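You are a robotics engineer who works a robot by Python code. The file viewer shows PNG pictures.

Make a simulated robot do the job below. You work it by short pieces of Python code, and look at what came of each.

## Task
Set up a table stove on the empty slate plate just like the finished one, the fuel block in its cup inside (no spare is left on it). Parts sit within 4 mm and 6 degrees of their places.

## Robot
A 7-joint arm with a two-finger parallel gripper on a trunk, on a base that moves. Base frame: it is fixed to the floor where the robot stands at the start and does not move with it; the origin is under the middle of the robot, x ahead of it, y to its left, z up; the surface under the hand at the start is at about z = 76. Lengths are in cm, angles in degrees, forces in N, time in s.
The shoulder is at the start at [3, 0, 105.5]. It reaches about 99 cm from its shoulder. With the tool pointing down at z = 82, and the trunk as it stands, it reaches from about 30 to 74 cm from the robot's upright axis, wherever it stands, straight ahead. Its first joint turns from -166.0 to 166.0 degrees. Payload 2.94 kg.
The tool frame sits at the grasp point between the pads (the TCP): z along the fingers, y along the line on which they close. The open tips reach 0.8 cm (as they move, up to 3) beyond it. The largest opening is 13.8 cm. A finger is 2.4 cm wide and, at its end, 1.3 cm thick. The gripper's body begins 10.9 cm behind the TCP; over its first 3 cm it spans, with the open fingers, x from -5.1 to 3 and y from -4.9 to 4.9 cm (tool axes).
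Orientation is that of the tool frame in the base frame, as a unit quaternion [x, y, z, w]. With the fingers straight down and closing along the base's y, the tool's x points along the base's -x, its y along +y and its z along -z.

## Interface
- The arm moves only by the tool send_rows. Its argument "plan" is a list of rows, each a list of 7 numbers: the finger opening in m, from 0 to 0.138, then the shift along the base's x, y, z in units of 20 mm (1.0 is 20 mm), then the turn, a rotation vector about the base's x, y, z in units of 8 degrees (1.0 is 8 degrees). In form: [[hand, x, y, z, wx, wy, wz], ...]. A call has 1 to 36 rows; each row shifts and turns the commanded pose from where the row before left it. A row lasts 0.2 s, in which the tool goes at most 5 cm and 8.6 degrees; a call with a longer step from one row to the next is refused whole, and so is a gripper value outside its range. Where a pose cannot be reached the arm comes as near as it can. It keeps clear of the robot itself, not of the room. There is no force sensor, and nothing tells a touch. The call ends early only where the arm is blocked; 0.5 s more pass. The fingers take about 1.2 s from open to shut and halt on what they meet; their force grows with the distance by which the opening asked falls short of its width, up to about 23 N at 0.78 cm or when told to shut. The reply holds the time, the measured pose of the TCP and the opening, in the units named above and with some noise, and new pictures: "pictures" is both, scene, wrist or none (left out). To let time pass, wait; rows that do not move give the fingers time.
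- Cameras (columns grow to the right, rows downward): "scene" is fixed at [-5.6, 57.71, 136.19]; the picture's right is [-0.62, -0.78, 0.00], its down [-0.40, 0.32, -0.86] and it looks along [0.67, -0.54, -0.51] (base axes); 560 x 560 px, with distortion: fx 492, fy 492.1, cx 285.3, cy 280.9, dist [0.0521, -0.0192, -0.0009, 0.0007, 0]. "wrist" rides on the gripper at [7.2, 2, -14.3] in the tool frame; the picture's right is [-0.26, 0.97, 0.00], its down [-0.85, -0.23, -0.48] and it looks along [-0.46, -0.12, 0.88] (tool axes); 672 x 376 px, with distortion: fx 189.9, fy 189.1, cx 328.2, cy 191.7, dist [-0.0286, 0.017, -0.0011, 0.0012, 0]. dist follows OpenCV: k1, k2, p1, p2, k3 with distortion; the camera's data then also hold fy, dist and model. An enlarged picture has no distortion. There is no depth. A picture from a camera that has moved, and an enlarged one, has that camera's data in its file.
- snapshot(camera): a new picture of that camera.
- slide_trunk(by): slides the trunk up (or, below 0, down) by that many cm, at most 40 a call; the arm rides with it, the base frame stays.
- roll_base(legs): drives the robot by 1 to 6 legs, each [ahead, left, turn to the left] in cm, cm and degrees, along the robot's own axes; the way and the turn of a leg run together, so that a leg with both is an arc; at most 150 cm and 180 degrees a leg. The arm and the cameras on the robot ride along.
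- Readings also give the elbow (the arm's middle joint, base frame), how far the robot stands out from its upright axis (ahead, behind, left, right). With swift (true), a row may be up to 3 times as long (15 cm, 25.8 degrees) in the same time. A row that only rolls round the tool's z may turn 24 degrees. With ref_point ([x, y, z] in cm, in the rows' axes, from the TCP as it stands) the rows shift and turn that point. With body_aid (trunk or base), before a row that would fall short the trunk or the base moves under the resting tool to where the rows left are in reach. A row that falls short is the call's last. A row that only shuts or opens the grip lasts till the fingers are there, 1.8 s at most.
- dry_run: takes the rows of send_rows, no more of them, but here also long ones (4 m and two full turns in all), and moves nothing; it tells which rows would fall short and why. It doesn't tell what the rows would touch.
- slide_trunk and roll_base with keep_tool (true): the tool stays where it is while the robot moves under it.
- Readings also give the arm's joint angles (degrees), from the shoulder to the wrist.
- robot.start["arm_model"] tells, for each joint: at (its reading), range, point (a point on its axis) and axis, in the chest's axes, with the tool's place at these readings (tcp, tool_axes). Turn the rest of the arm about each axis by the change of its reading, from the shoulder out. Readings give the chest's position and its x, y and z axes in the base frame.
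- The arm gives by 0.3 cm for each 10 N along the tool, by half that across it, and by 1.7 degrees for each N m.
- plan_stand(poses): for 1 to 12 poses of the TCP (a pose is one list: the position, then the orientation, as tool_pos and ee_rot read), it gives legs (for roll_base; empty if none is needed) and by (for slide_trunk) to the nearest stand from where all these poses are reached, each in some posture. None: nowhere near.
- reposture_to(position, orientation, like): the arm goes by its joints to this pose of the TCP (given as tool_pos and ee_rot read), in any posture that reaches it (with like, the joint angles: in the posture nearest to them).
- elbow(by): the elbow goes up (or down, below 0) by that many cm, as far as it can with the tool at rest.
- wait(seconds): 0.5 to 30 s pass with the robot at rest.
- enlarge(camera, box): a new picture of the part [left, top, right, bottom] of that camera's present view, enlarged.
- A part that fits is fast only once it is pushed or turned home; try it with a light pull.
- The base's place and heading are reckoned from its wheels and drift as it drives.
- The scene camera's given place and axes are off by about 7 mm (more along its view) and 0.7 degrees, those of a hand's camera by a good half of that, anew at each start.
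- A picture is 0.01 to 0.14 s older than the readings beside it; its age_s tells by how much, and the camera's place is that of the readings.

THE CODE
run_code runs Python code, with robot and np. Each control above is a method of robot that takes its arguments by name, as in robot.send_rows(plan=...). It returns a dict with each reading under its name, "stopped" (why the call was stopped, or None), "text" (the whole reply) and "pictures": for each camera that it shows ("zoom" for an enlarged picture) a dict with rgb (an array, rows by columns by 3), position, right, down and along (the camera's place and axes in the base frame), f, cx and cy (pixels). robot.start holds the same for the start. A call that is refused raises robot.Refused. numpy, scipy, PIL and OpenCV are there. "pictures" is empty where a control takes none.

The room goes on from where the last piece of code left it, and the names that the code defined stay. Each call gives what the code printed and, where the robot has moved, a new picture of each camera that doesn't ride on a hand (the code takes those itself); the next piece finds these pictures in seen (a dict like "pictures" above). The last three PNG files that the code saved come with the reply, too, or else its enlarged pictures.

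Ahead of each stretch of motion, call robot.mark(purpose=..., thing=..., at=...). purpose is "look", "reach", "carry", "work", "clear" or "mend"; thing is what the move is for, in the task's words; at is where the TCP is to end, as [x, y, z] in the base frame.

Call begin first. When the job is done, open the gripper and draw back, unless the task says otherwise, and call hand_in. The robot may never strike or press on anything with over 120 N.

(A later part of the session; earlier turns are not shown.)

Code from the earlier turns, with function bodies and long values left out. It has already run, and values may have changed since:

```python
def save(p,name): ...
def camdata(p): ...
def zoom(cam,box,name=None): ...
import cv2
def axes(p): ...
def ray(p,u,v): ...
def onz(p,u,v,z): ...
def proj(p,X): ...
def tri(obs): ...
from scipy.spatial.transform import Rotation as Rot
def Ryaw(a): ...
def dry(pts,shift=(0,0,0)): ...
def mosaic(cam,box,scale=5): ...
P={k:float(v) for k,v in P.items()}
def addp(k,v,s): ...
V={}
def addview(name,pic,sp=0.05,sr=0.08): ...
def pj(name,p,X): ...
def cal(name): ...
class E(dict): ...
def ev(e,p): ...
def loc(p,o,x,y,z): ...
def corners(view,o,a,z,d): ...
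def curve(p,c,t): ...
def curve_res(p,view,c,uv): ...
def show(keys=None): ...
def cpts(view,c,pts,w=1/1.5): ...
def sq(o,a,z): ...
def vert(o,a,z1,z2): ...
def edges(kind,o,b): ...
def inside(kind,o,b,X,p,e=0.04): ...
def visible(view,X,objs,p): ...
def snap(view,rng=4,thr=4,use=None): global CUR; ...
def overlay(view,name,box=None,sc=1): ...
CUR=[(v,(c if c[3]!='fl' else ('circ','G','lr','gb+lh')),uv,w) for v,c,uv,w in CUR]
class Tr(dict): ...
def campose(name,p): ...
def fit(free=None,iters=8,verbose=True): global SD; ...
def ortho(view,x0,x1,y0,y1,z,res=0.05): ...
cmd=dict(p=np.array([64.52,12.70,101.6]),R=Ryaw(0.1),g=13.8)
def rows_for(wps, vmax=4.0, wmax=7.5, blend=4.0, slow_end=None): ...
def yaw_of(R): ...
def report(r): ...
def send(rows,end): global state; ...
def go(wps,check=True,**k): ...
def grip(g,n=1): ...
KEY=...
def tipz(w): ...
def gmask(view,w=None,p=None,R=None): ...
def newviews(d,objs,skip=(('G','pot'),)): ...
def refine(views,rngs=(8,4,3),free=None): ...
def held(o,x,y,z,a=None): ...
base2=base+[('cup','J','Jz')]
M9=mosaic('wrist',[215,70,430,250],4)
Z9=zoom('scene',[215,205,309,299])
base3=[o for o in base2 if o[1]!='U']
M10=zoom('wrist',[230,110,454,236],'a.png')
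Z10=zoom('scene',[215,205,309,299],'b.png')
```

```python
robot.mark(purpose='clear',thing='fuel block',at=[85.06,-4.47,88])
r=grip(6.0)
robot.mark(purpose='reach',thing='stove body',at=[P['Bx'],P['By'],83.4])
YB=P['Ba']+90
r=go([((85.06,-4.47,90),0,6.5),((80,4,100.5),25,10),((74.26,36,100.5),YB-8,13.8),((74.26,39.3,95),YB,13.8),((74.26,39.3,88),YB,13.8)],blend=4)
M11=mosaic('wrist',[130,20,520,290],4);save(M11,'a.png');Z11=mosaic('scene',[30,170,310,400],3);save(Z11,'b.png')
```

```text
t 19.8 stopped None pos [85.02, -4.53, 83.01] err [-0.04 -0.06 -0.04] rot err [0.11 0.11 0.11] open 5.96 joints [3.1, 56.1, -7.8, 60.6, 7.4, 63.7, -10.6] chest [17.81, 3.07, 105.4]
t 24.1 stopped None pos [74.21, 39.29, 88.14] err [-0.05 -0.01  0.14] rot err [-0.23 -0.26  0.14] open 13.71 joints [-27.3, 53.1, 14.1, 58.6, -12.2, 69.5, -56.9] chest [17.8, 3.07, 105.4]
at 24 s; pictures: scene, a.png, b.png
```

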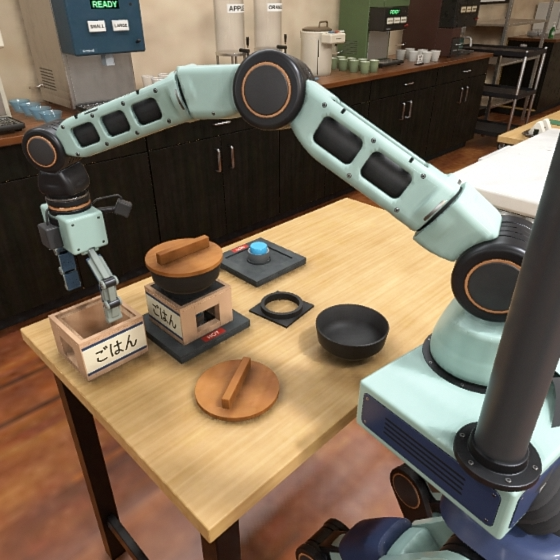

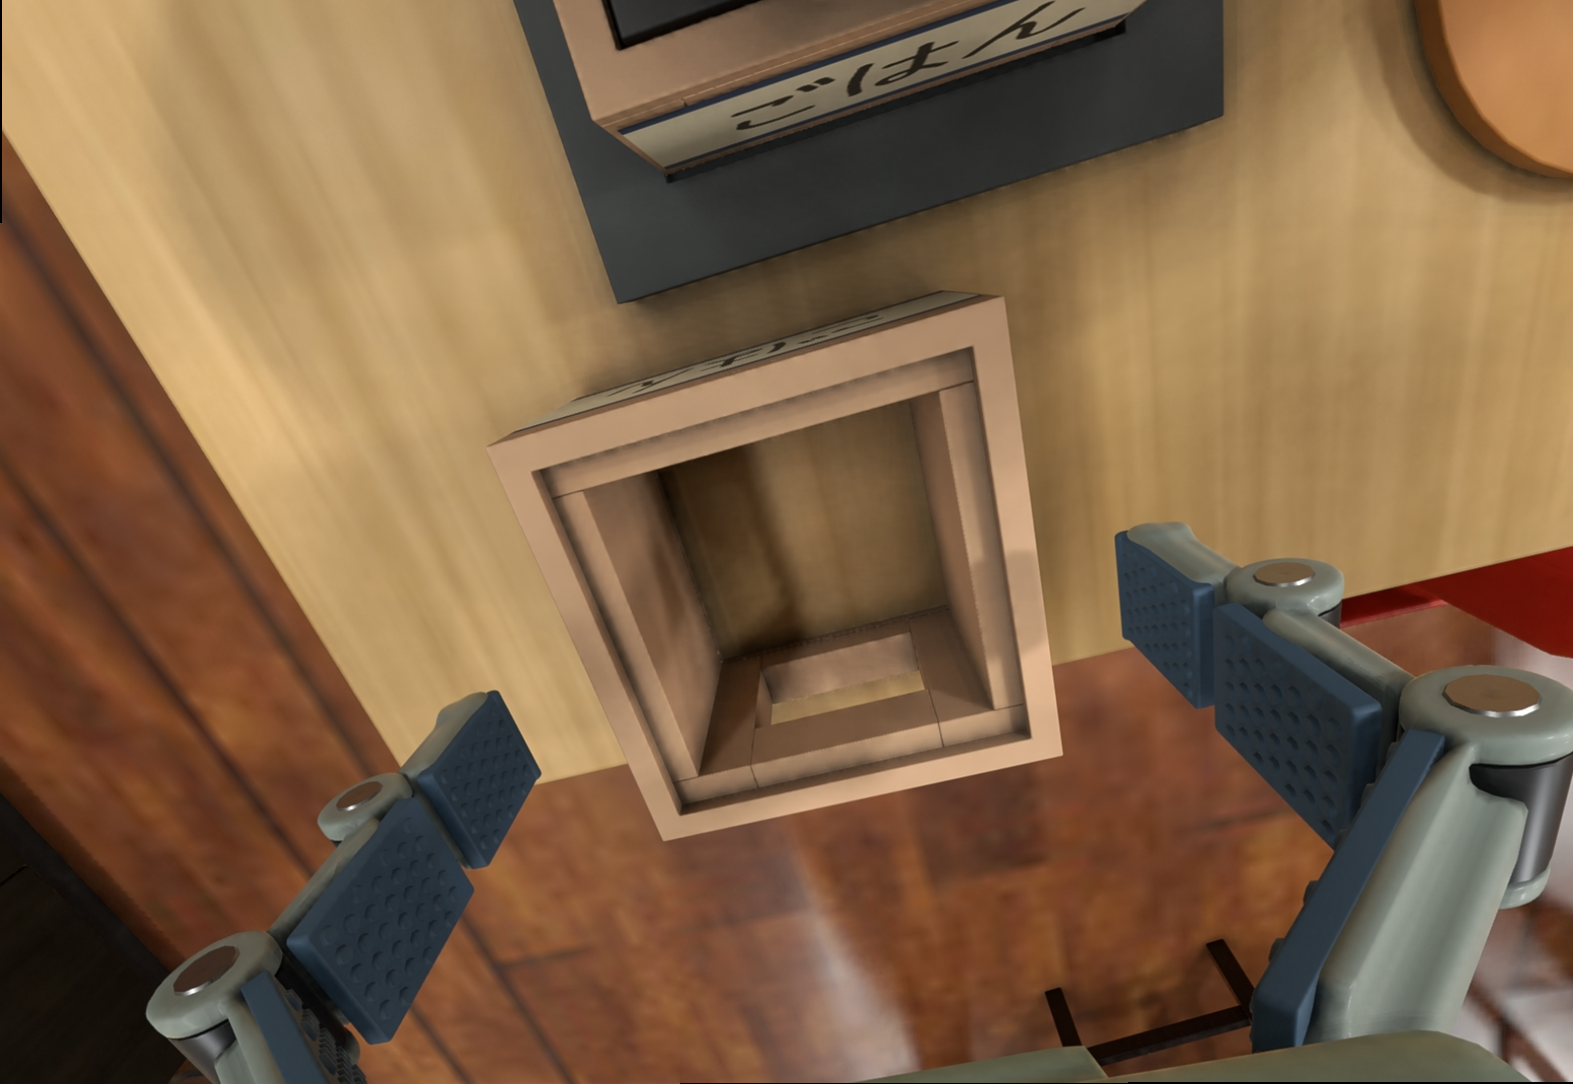

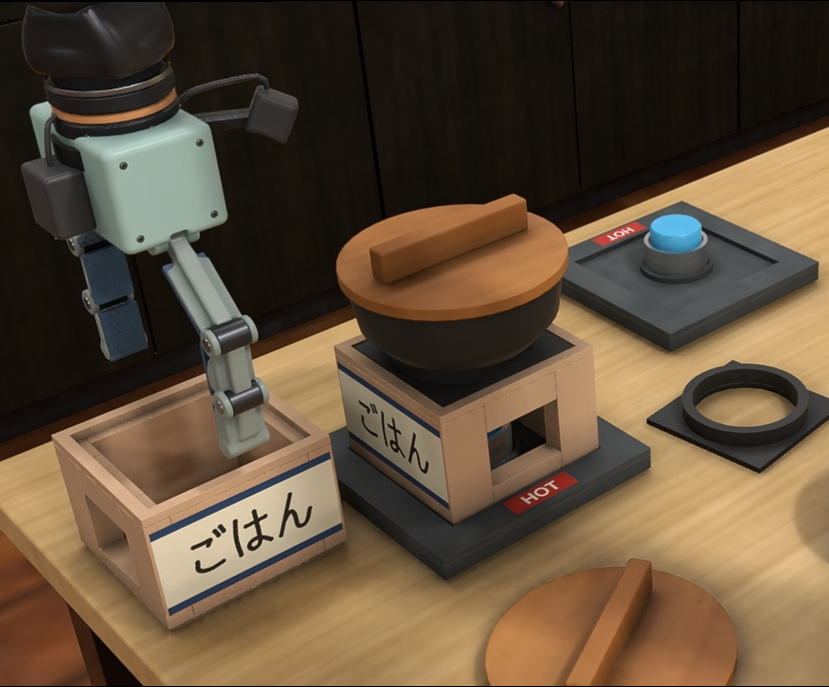

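```python
held('O',85.1,-4.43,1.75)
base4=base3+[('fuel','O','Oz')]
newviews(dict(M11=M11,Z11=Z11),base4)
corners('M11','B','ab','bb+hb',{'+-':(487,447),'--':(1004,296),'-+':(1062,755),'++':(665,841)})
corners('M11','B','ai','bb+hb',{'+-':(532,471),'--':(974,346),'-+':(1030,738),'++':(680,815)})
corners('M11','F','as_','hs',{'++':(618,303),'-+':(1223,115)})
fit();refine(['M11','Z11'],(5,3))
show(KEY+['ab','hb','bb','fb','Ox','Oy','Oz']);show([k for k in P if k[:3]=='M11'])
def tool_from_view(v):
    # tool pose implied by the fitted camera pose of a wrist view
    g=lambda s:np.array([P[v+s+str(i)] for i in range(3)])
    Rc=cv2.Rodrigues(np.radians(g('r')))[0]@V[v]['R'];o=V[v]['position']+g('p')
    Rt=Rc@RM.T; return o-Rt@np.array([7.2,2,-14.3]),Rot.from_matrix(Rt)
a=np.radians(15.2)
RM=axes(dict(right=[-0.2620,0.9651,0],down=[-0.8488,-0.2305,-0.4758],along=[-0.4592,-0.1245,0.8796]))
for v in('M2','M5','M7','M9','M11'):
    p,R=tool_from_view(v);print(v,p,yaw_of(R),R.apply([0,0,1])*57.3)
print(cmd['p'],yaw_of(cmd['R']))
# fingertip midpoint in the fitted frame
for nm,a,b in [('+y tip +x',(1117,534),(270,442)),('+y tip -x',(1123,637),(227,459)),('-y tip +x',(497,691),(148,350)),('-y tip -x',(541,775),(108,361))]:
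    X,e=tri([(cal('M11'),*a),(cal('Z11'),*b)]);print(nm,X,cmd['R'].inv().apply(X-cmd['p']),np.round(e,2))
overlay('M11','a.png',(400,0,1300,900))
```

```text
n 4975 median|r| 0.2 step 0.0014
n 5990 median|r| 0.21 step 0.0016
z0=76.15±0.25  Dx=59.26±0.06  Dy=-15.91±0.06  Ex=85.02±0.06  Ey=-4.33±0.06  Ea=7.27±0.09  Ux=85.54±0.05  Uy=9.86±0.06  Bx=74.22±0.05  By=39.43±0.05  Ba=7.25±0.09  Tx=65.19±0.04  Ty=3.70±0.04  Ta=15.18±0.12  Px=46.57±0.05  Py=1.36±0.05  Lx=49.61±0.04  Ly=25.36±0.04  La=37.37±0.14  ch=2.44±0.02  fh=3.36±0.02  cro=2.64±0.00  as_=8.47±0.01  wp0=0.03±0.05  wp1=-0.08±0.12  wp2=-0.08±0.22  wr0=0.12±0.04  wr1=0.12±0.06  wr2=-0.04±0.08  ab=5.97±0.01  hb=8.11±0.04  bb=0.20±0.04  fb=1.65±0.04  Ox=84.85±0.97  Oy=-4.25±0.67  Oz=1.85±0.58
M11p0=-0.00±0.05  M11r0=-0.15±0.05  M11p1=-0.00±0.05  M11r1=-0.01±0.05  M11p2=0.12±0.02  M11r2=0.14±0.04
M2 [ 59.35 -10.56  84.52] -0.008091010961256632 [ -0.1   0.3 -57.3]
M5 [85.04 -4.75 82.39] 0.004436052974635572 [ -0.03  -0.05 -57.3 ]
M7 [85.47  9.68 83.69] 0.06067466507962144 [  0.11   0.01 -57.3 ]
M9 [84.96 -4.54 85.77] 0.06544663889079426 [  0.12   0.13 -57.3 ]
M11 [74.33 39.31 88.07] 97.31591174763363 [  0.16  -0.35 -57.3 ]
[74.26 39.3  88.  ] 97.23942797319334
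+y tip +x [67.18 37.18 86.83] [1.22 7.29 1.17] [0.3 0.3]
+y tip -x [66.96 39.68 86.87] [-1.3   7.19  1.13] [0.2 0.2]
-y tip +x [81.25 39.15 87.08] [ 1.03 -6.91  0.92] [0.08 0.08]
-y tip -x [80.95 41.58 87.24] [-1.42 -6.92  0.76] [0.05 0.05]
at 24 s; pictures: a.png
```

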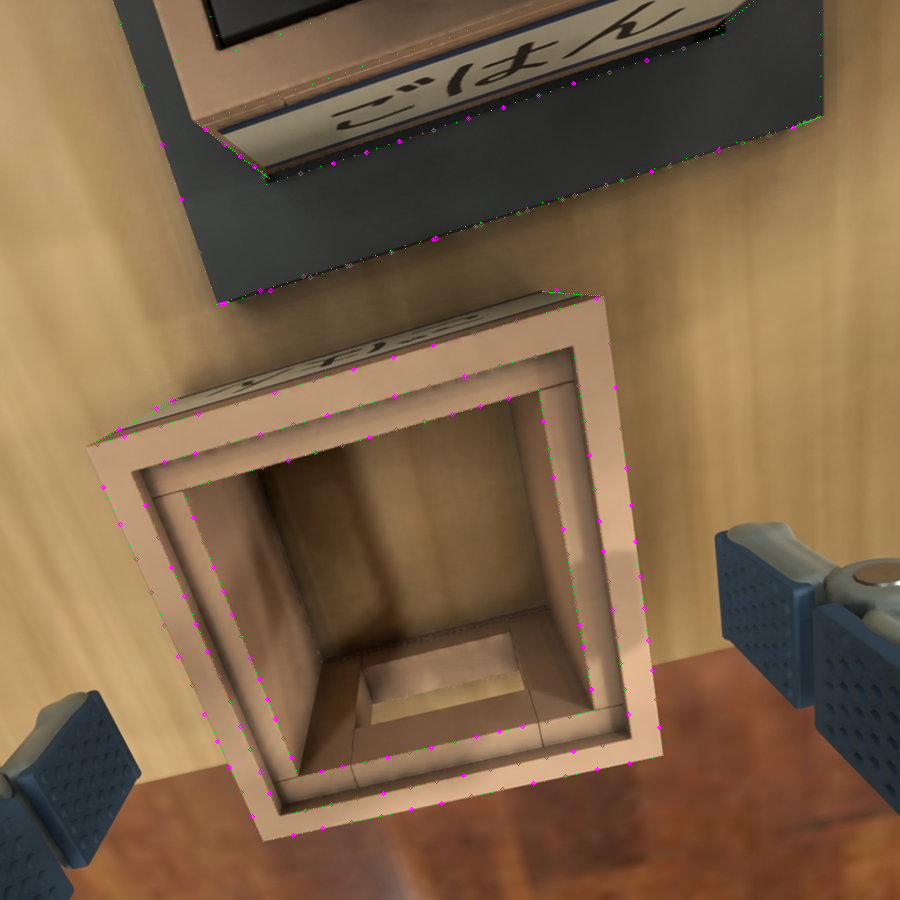

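```python
r=go([((74.2,39.42,83.3),YB,13.8)],vmax=2.2)
r=grip(11.0)
M12=mosaic('wrist',[130,20,520,290],3);save(M12,'a.png');Z12=zoom('scene',[30,230,190,390],'b.png')
```

```text
t 25.6 stopped None pos [74.12, 39.34, 83.35] err [-0.08 -0.08  0.05] rot err [-0.15 -0.17  0.14] open 13.71 joints [-27.4, 56.2, 13.6, 60.7, -12.8, 64.3, -56.4] chest [17.81, 3.07, 105.4]
t 26.7 stopped None pos [74.15, 39.35, 83.37] err [-0.05 -0.07  0.07] rot err [-0.14 -0.33  0.05] open 12.01 joints [-27.4, 56.2, 13.6, 60.8, -12.8, 64.2, -56.3] chest [17.81, 3.07, 105.4]
at 27 s; pictures: scene, a.png, b.png
```

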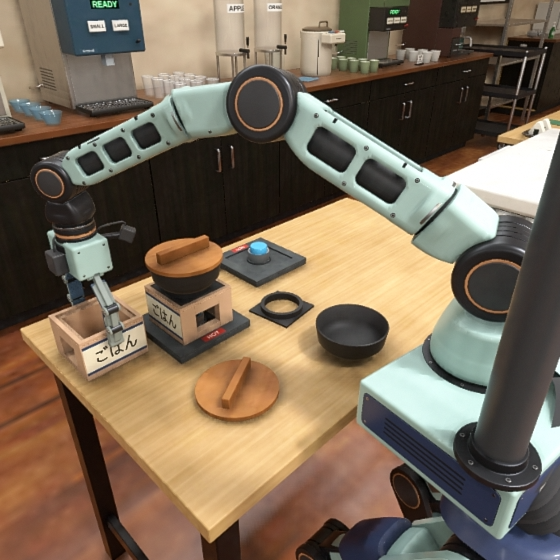

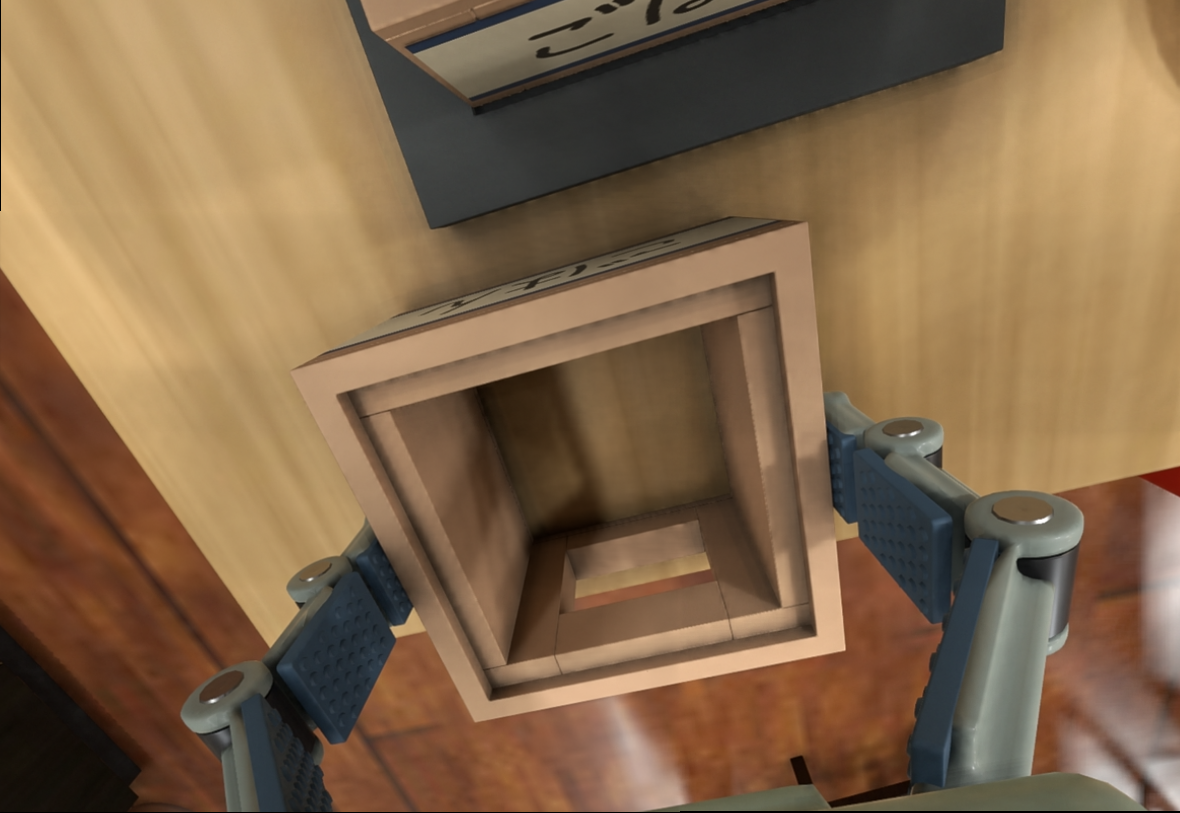

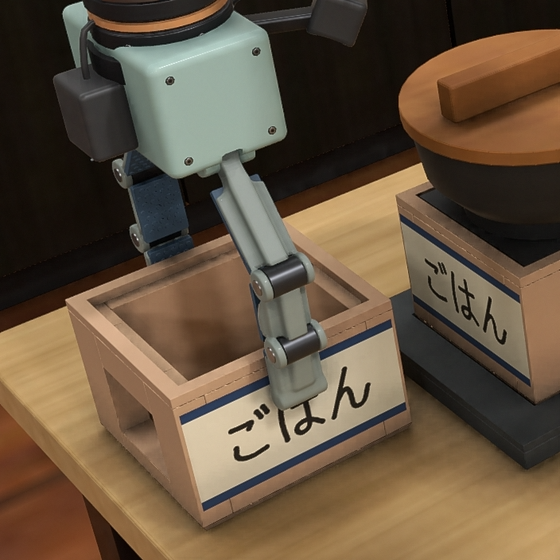

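```python
robot.mark(purpose='carry',thing='stove body',at=[85.05,-4.38,84.7])
YE=P['Ea']
r=go([((73.6,39.4,105.3),YB,11),((76,12,105.3),38,11),((85.05,-4.38,98),YE,11),((85.05,-4.38,86.1),YE,11)],blend=4,vmax=3.8)
if r:
    M13=mosaic('wrist',[150,20,500,290],4);save(M13,'a.png');Z13=zoom('scene',[205,185,315,295],'b.png')
```

```text
t 32.4 stopped None pos [85.18, -4.39, 86.08] err [ 0.13 -0.01 -0.02] rot err [-0.11 -0.01  0.42] open 12.01 joints [4.1, 53.8, -5.3, 59.5, 4.5, 66.9, -16.5] chest [17.99, 2.99, 105.5]
at 32 s; pictures: scene, a.png, b.png
```

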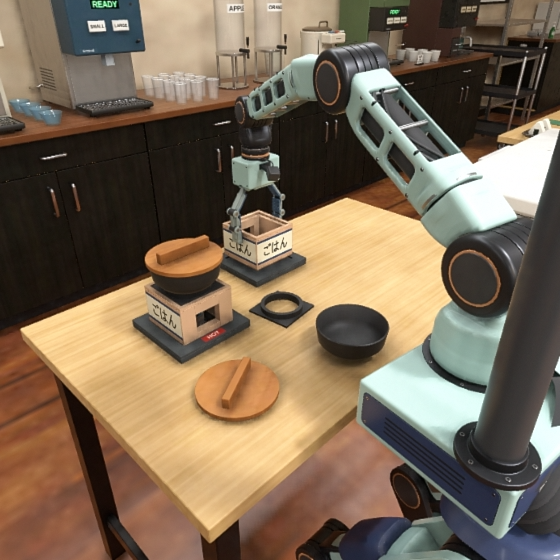

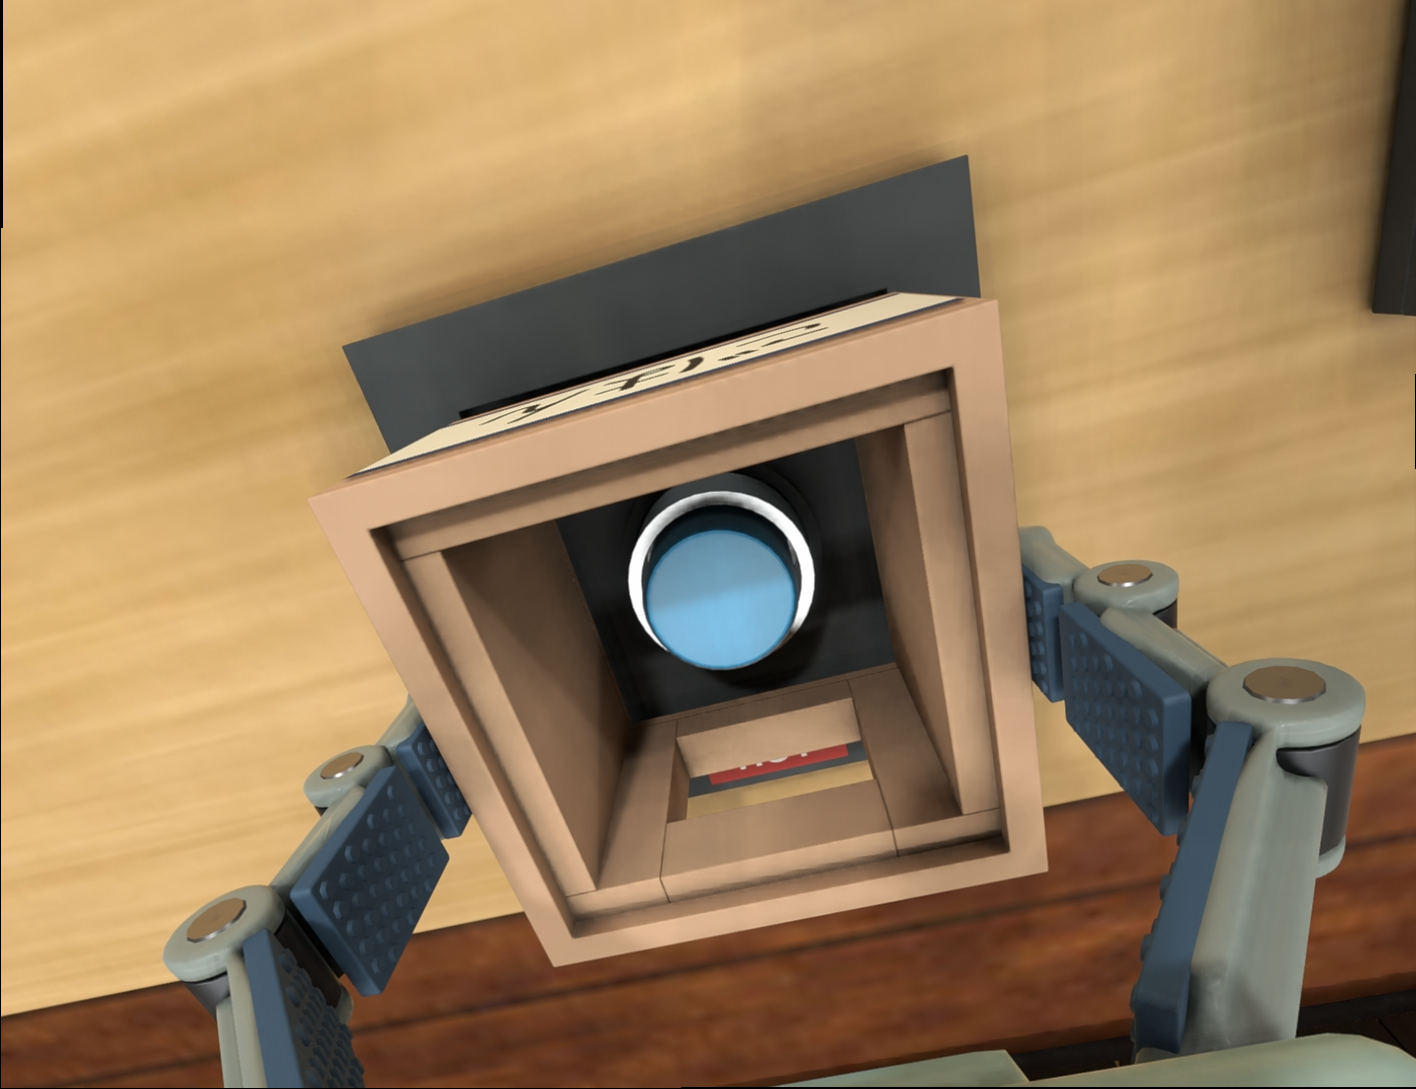

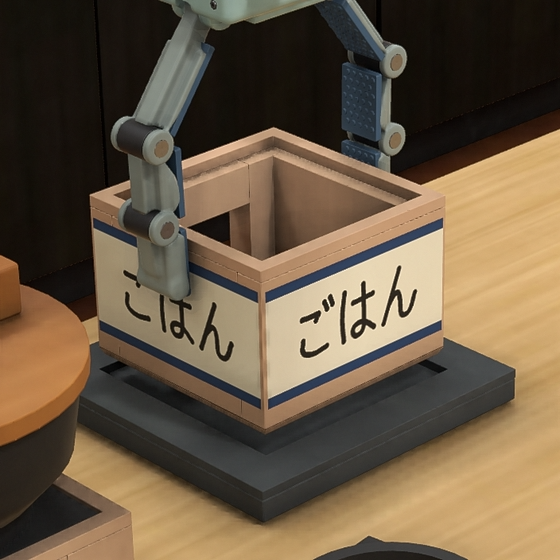

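```python
_loc0=loc
def loc(p,o,x,y,z):
    X=_loc0(p,o,x,y,z)
    if o+'u' in p:
        c=np.array([p[o+'x'],p[o+'y'],p['z0']+p[o+'z']])
        X=(X-c)@cv2.Rodrigues(np.radians([p[o+'u'],p[o+'v'],0.]))[0].T+c
    return X
def tilt(o): addp(o+'u',0,2);addp(o+'v',0,2)
held('Q',85.05,-4.35,3.0,7.3);tilt('Q')
base5=[o for o in base4 if o[1]!='B']
newviews(dict(M13=M13,Z13=Z13),base5+[('body','Q','Qz')])
corners('M13','Q','ab','Qz+hb',{'--':(308,499),'-+':(998,301),'++':(1047,871),'+-':(556,967)})
corners('M13','E','as_','hs',{'--':(343,347),'-+':(968,155)})
corners('Z13','Q','ab','Qz+hb',{'++':(90,195),'+-':(274,127),'--':(446,195),'-+':(261,271)})
P['Ox']=85.02;P['Oy']=-4.33;P['Oz']=1.75
fit();refine(['M13','Z13'],(4,3))
def rel(o,ref='E'): return np.array([P[o+'x']-P[ref+'x'],P[o+'y']-P[ref+'y'],P[o+'z'],P.get(o+'a',np.nan)-P.get(ref+'a',np.nan),P.get(o+'u',0),P.get(o+'v',0)])
print('body',rel('Q'),'seat z',P['fb'],'fuel',rel('O'));show(['Qx','Qy','Qa','Qu','Qv','Ex','Ey','Ea'])
overlay('M13','a.png',(280,120,1100,1000));overlay('Z13','b.png',sc=2)
```

```text
n 6010 median|r| 0.21 step 0.001
n 6489 median|r| 0.21 step 0.001
body [-0.03  0.12  2.96  0.39  0.22 -0.07] seat z 1.650581209647289 fuel [0.02 0.03 1.74  nan 0.   0.  ]
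Qx=85.00±0.06  Qy=-4.20±0.06  Qa=7.67±0.10  Qu=0.22±0.08  Qv=-0.07±0.07  Ex=85.03±0.06  Ey=-4.32±0.06  Ea=7.28±0.09
at 32 s; pictures: a.png, b.png
```

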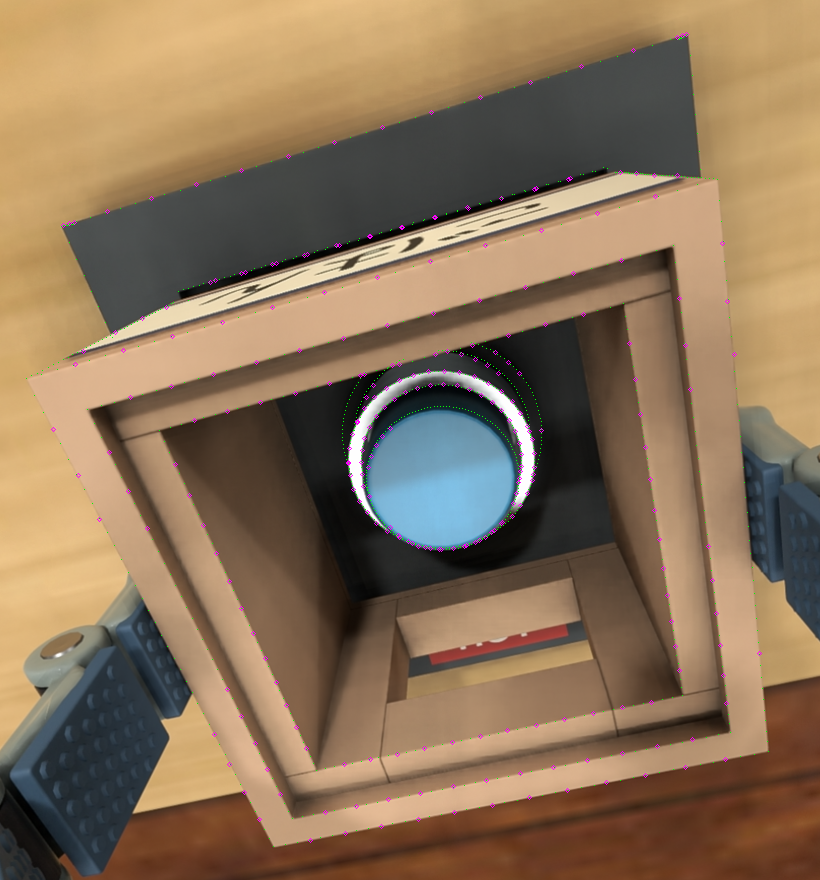

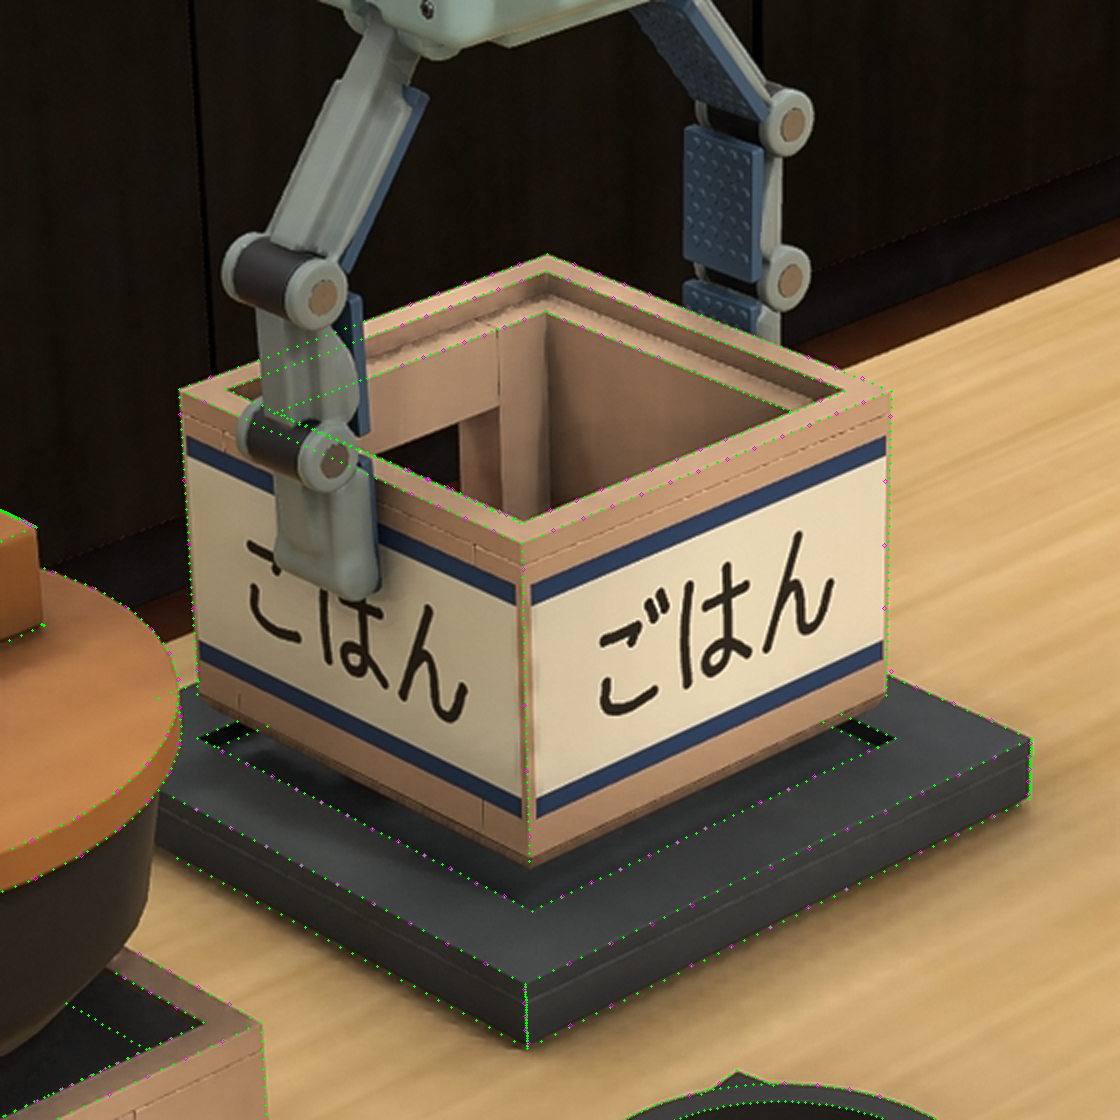

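```python
r=go([((85.07,-4.50,85.8),YE-0.39,11),((85.07,-4.50,84.68),YE-0.39,11)],vmax=0.6,blend=0.15)
M14=mosaic('wrist',[190,40,450,270],3);Z14=zoom('scene',[205,185,315,295],'b.png')
held('R',85.03,-4.32,1.65,7.3);tilt('R')
newviews(dict(M14=M14,Z14=Z14),base5+[('body','R','Rz')]);refine(['M14','Z14'],(6,4,3))
print('body',rel('R'),'seat z',P['fb']);overlay('M14','a.png')
```

```text
t 33.8 stopped None pos [84.97, -4.43, 84.83] err [-0.1   0.07  0.15] rot err [-0.11 -0.01  0.23] open 12.01 joints [4.1, 54.7, -5.4, 60.2, 4.6, 65.3, -16.1] chest [17.99, 2.99, 105.5]
n 6989 median|r| 0.22 step 0.0017
body [-0.11  0.06  1.59 -0.08  0.16 -0.02] seat z 1.648026912571742
at 34 s; pictures: scene, b.png, a.png
```

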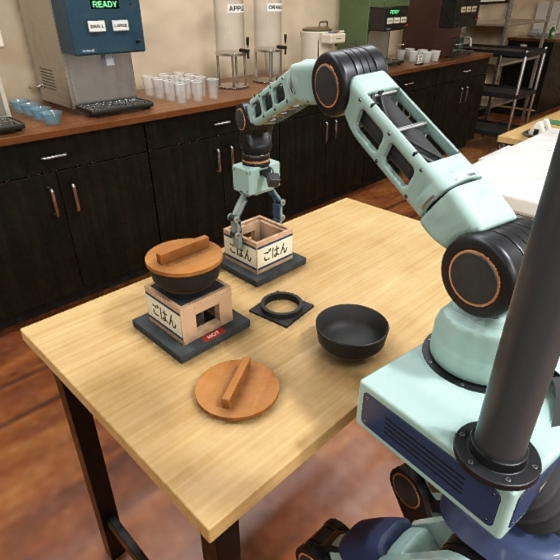

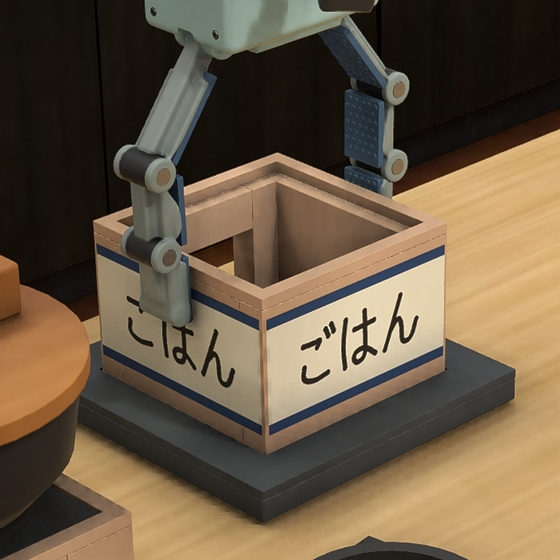

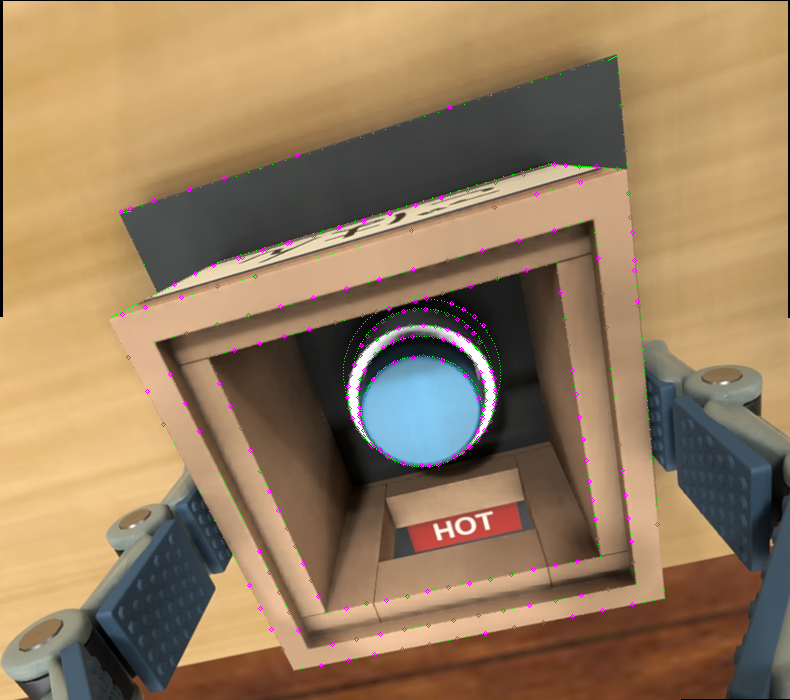

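```python
robot.mark(purpose='clear',thing='stove body',at=[85.07,-4.5,90])
r=grip(13.8)
robot.mark(purpose='reach',thing='ring plate',at=[P['Tx'],P['Ty'],79.1])
YT=P['Ta']
r=go([((85.07,-4.5,91.5),YE,13.8),((68,2.6,90),YT,11.2),((P['Tx'],P['Ty'],86),YT,11),((P['Tx'],P['Ty'],82),YT,11)],blend=3.5)
M15=mosaic('wrist',[170,20,500,290],4);Z15=mosaic('scene',[205,190,350,340],5)
held('S',84.95,-4.28,1.62,7.25)
base6=base5+[('body','S','Sz')]
newviews(dict(M15=M15,Z15=Z15),base6);refine(['M15','Z15'],(6,4,3))
print('body',rel('S'));show(['Tx','Ty','Ta','z0','tt','th','at','ai','dl']);p,R=tool_from_view('M15');print(p,yaw_of(R));overlay('M15','a.png');overlay('Z15','b.png')
```

```text
t 34.6 stopped None pos [84.99, -4.43, 84.84] err [-0.08  0.07  0.16] rot err [-0.13  0.22  0.23] open 13.76 joints [4.1, 54.8, -5.4, 60.0, 4.6, 65.4, -16.1] chest [17.96, 2.99, 105.5]
t 37.4 stopped None pos [65.11, 3.82, 82.06] err [-0.09  0.12  0.06] rot err [-0.23 -0.03  0.32] open 11.01 joints [-4.1, 29.3, -3.9, 114.0, 2.8, 36.8, -16.8] chest [17.96, 2.99, 105.54]
n 7422 median|r| 0.22 step 0.0006
body [-1.22  0.71  2.18 -0.15  0.    0.  ]
Tx=65.17±0.04  Ty=3.70±0.04  Ta=15.04±0.09  z0=76.12±0.25  tt=0.33±0.01  th=1.56±0.01  at=5.10±0.01  ai=5.20±0.01  dl=0.60±0.00
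[65.07  3.78 82.09] 15.277065941431452
at 37 s; pictures: scene, a.png, b.png
```

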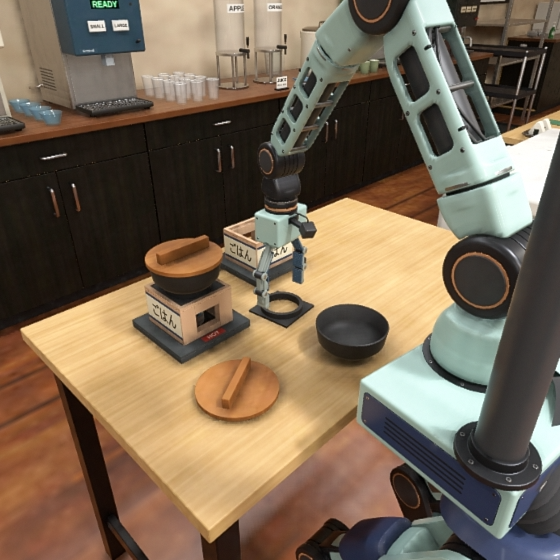

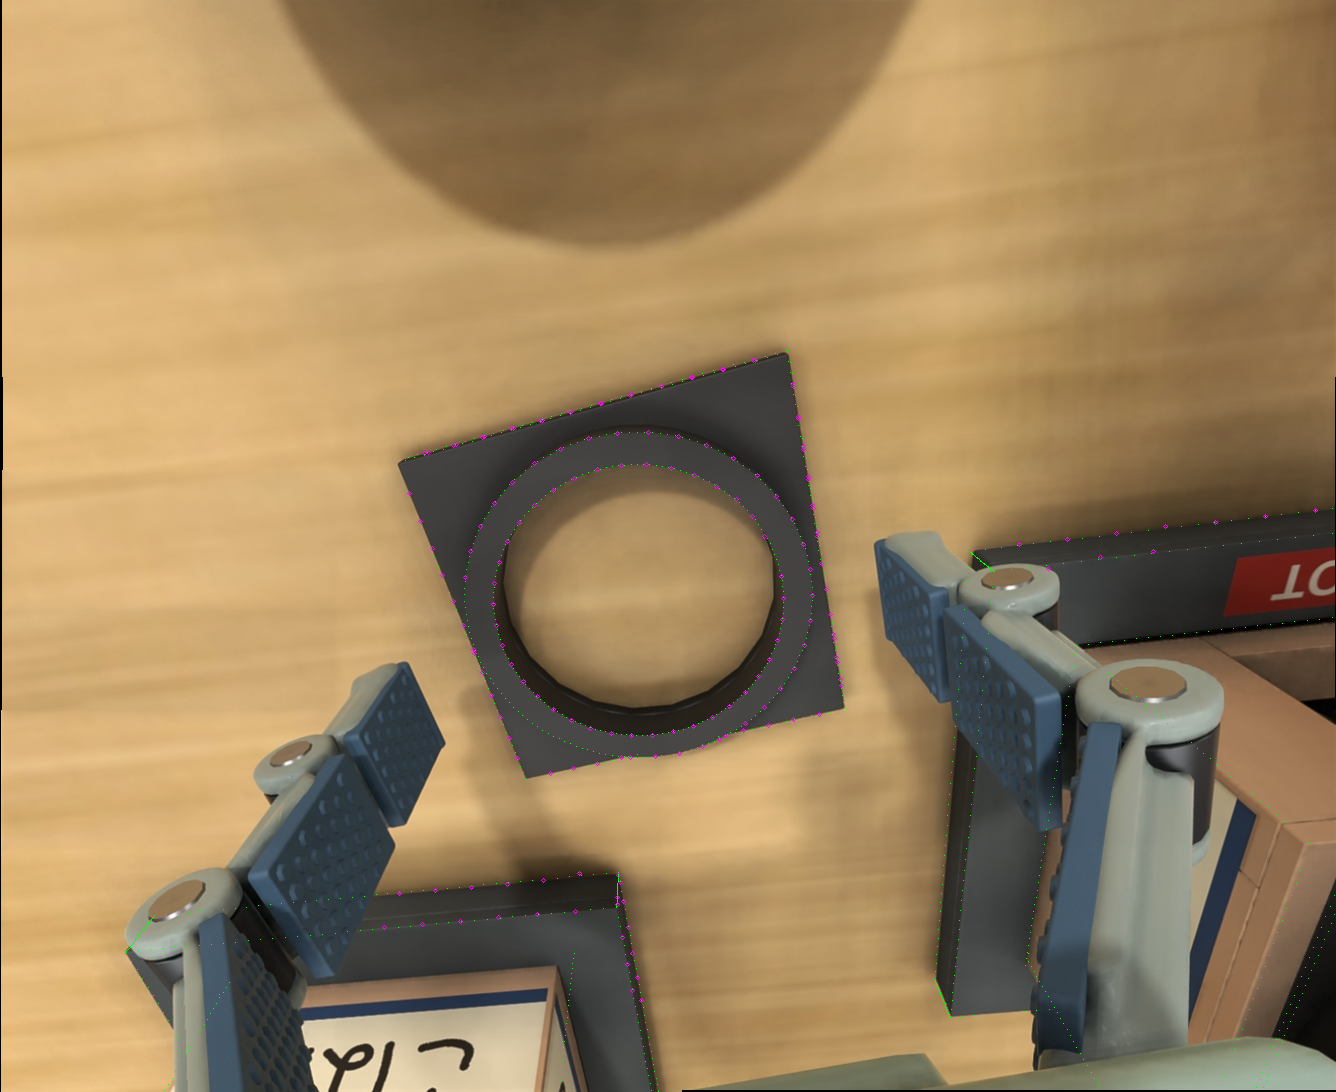

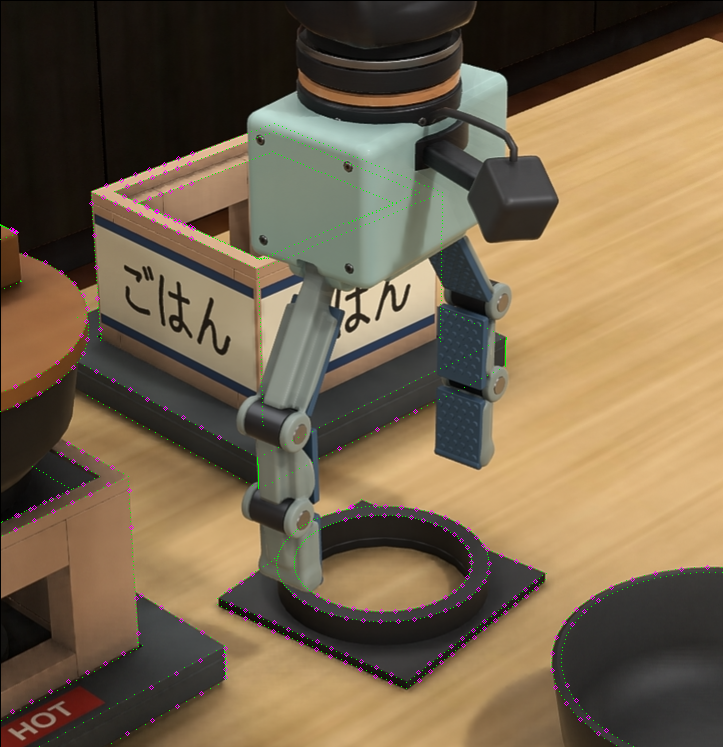

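```python
P.update(Sx=84.95,Sy=-4.28,Sz=1.62,Sa=7.25)
corners('M15','S','ab','Sz',{'-+':(556,967)});corners('Z15','S','ab','Sz+hb',{'++':(91,191),'-+':(257,267)})
CUR=[c for c in CUR if c[0] not in('M15','Z15')];fit();refine(['M15','Z15'],(3,3));print('body',rel('S'));show(['Tx','Ty','Ta'])
r=go([((65.26,3.63,79.1),15.0,11)],vmax=2)
M16=zoom('wrist',[200,80,480,238],'a.png');Z16=zoom('scene',[235,245,329,339],'b.png')
```

```text
n 6995 median|r| 0.22 step 0.0007
n 7356 median|r| 0.22 step 0.0138
n 7430 median|r| 0.22 step 0.0031
body [-0.04  0.02  1.58 -0.16  0.    0.  ]
Tx=65.17±0.04  Ty=3.70±0.04  Ta=15.15±0.10
t 38.5 stopped None pos [65.2, 3.7, 79.06] err [-0.06  0.07 -0.04] rot err [-0.23 -0.03  0.4 ] open 11.01 joints [-3.7, 33.1, -3.5, 114.1, 3.1, 32.9, -17.1] chest [17.97, 2.99, 105.54]
at 39 s; pictures: scene, a.png, b.png
```

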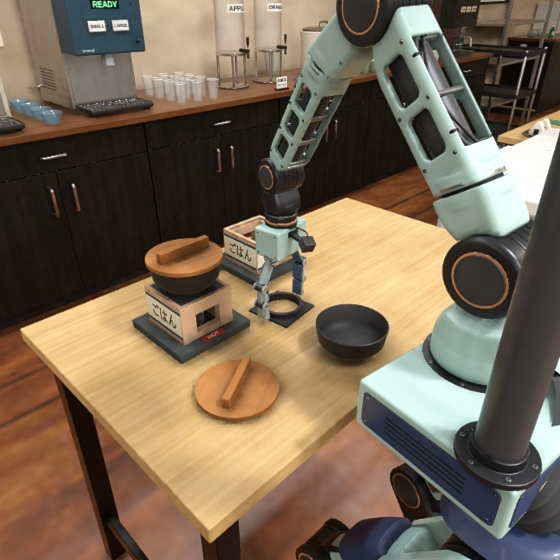

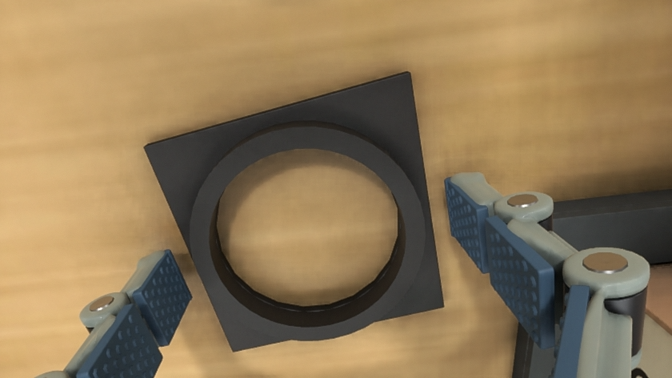

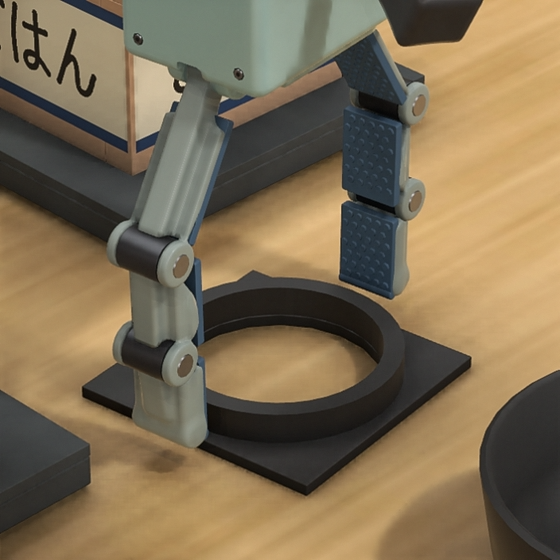

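```python
addview('M16',M16);addview('Z16',Z16)
for a,b in [((170,251),(391,298)),((191,296),(339,279))]: print(tri([(cal('M16'),*a),(cal('Z16'),*b)]))
print('plate top',P['z0']+P['tt'],'ring top',P['z0']+P['th'])
r=grip(8.3)
M17=zoom('wrist',[200,80,480,238],'a.png');Z17=zoom('scene',[235,245,329,339],'b.png')
```

```text
(array([65.49, -1.79, 77.36]), [np.float64(0.09798974137688507), np.float64(0.09798974137687155)])
(array([67.65, -1.13, 77.38]), [np.float64(0.01914763113691505), np.float64(0.01914763113690735)])
plate top 76.44900030564867 ring top 77.68436068458567
t 39.3 stopped None pos [65.2, 3.68, 79.1] err [-0.06  0.05  0.  ] rot err [-0.23 -0.03 -0.18] open 9.18 joints [-3.8, 33.0, -3.6, 114.1, 3.2, 32.9, -16.7] chest [17.96, 2.98, 105.54]
at 39 s; pictures: scene, a.png, b.png
```

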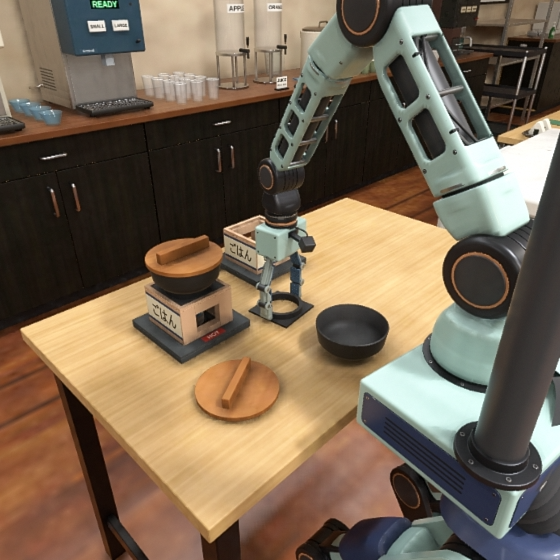

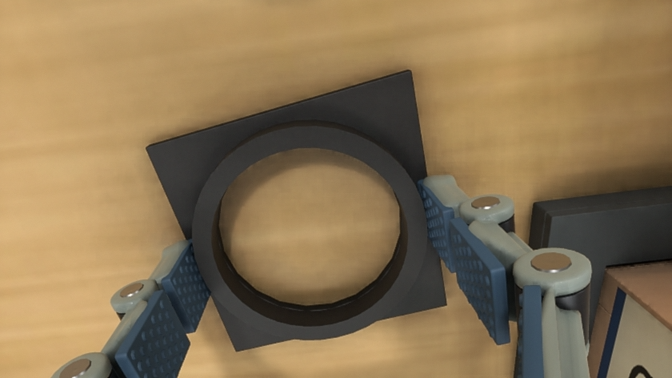

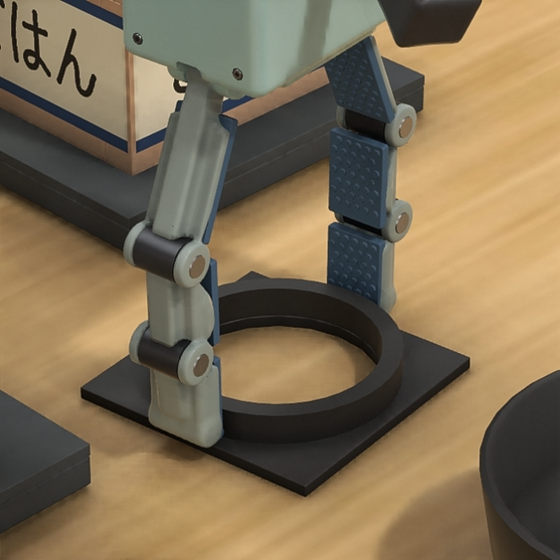

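```python
robot.mark(purpose='carry',thing='ring plate',at=[85.05,-4.42,88.3])
r=go([((65.6,3.5,92),14,8.3),((85.05,-4.42,93),7.0,8.3),((85.05,-4.42,89.7),7.0,8.3)],blend=4.5)
M18=mosaic('wrist',[170,30,480,270],4);Z18=zoom('scene',[210,180,310,280])
held('W',85.0,-4.3,10.6,7.2);tilt('W')
base7=[o for o in base6 if o[1]!='T']
newviews(dict(M18=M18,Z18=Z18),base7+[('triv','W','Wz')]);overlay('M18','a.png');overlay('Z18','b.png',sc=2)
```

```text
t 41.9 stopped None pos [85.1, -4.38, 89.51] err [ 0.05  0.04 -0.19] rot err [-0.02  0.34  0.11] open 9.18 joints [4.0, 52.1, -5.8, 57.1, 4.7, 71.3, -16.1] chest [18.0, 2.99, 105.54]
at 42 s; pictures: scene, a.png, b.png
```

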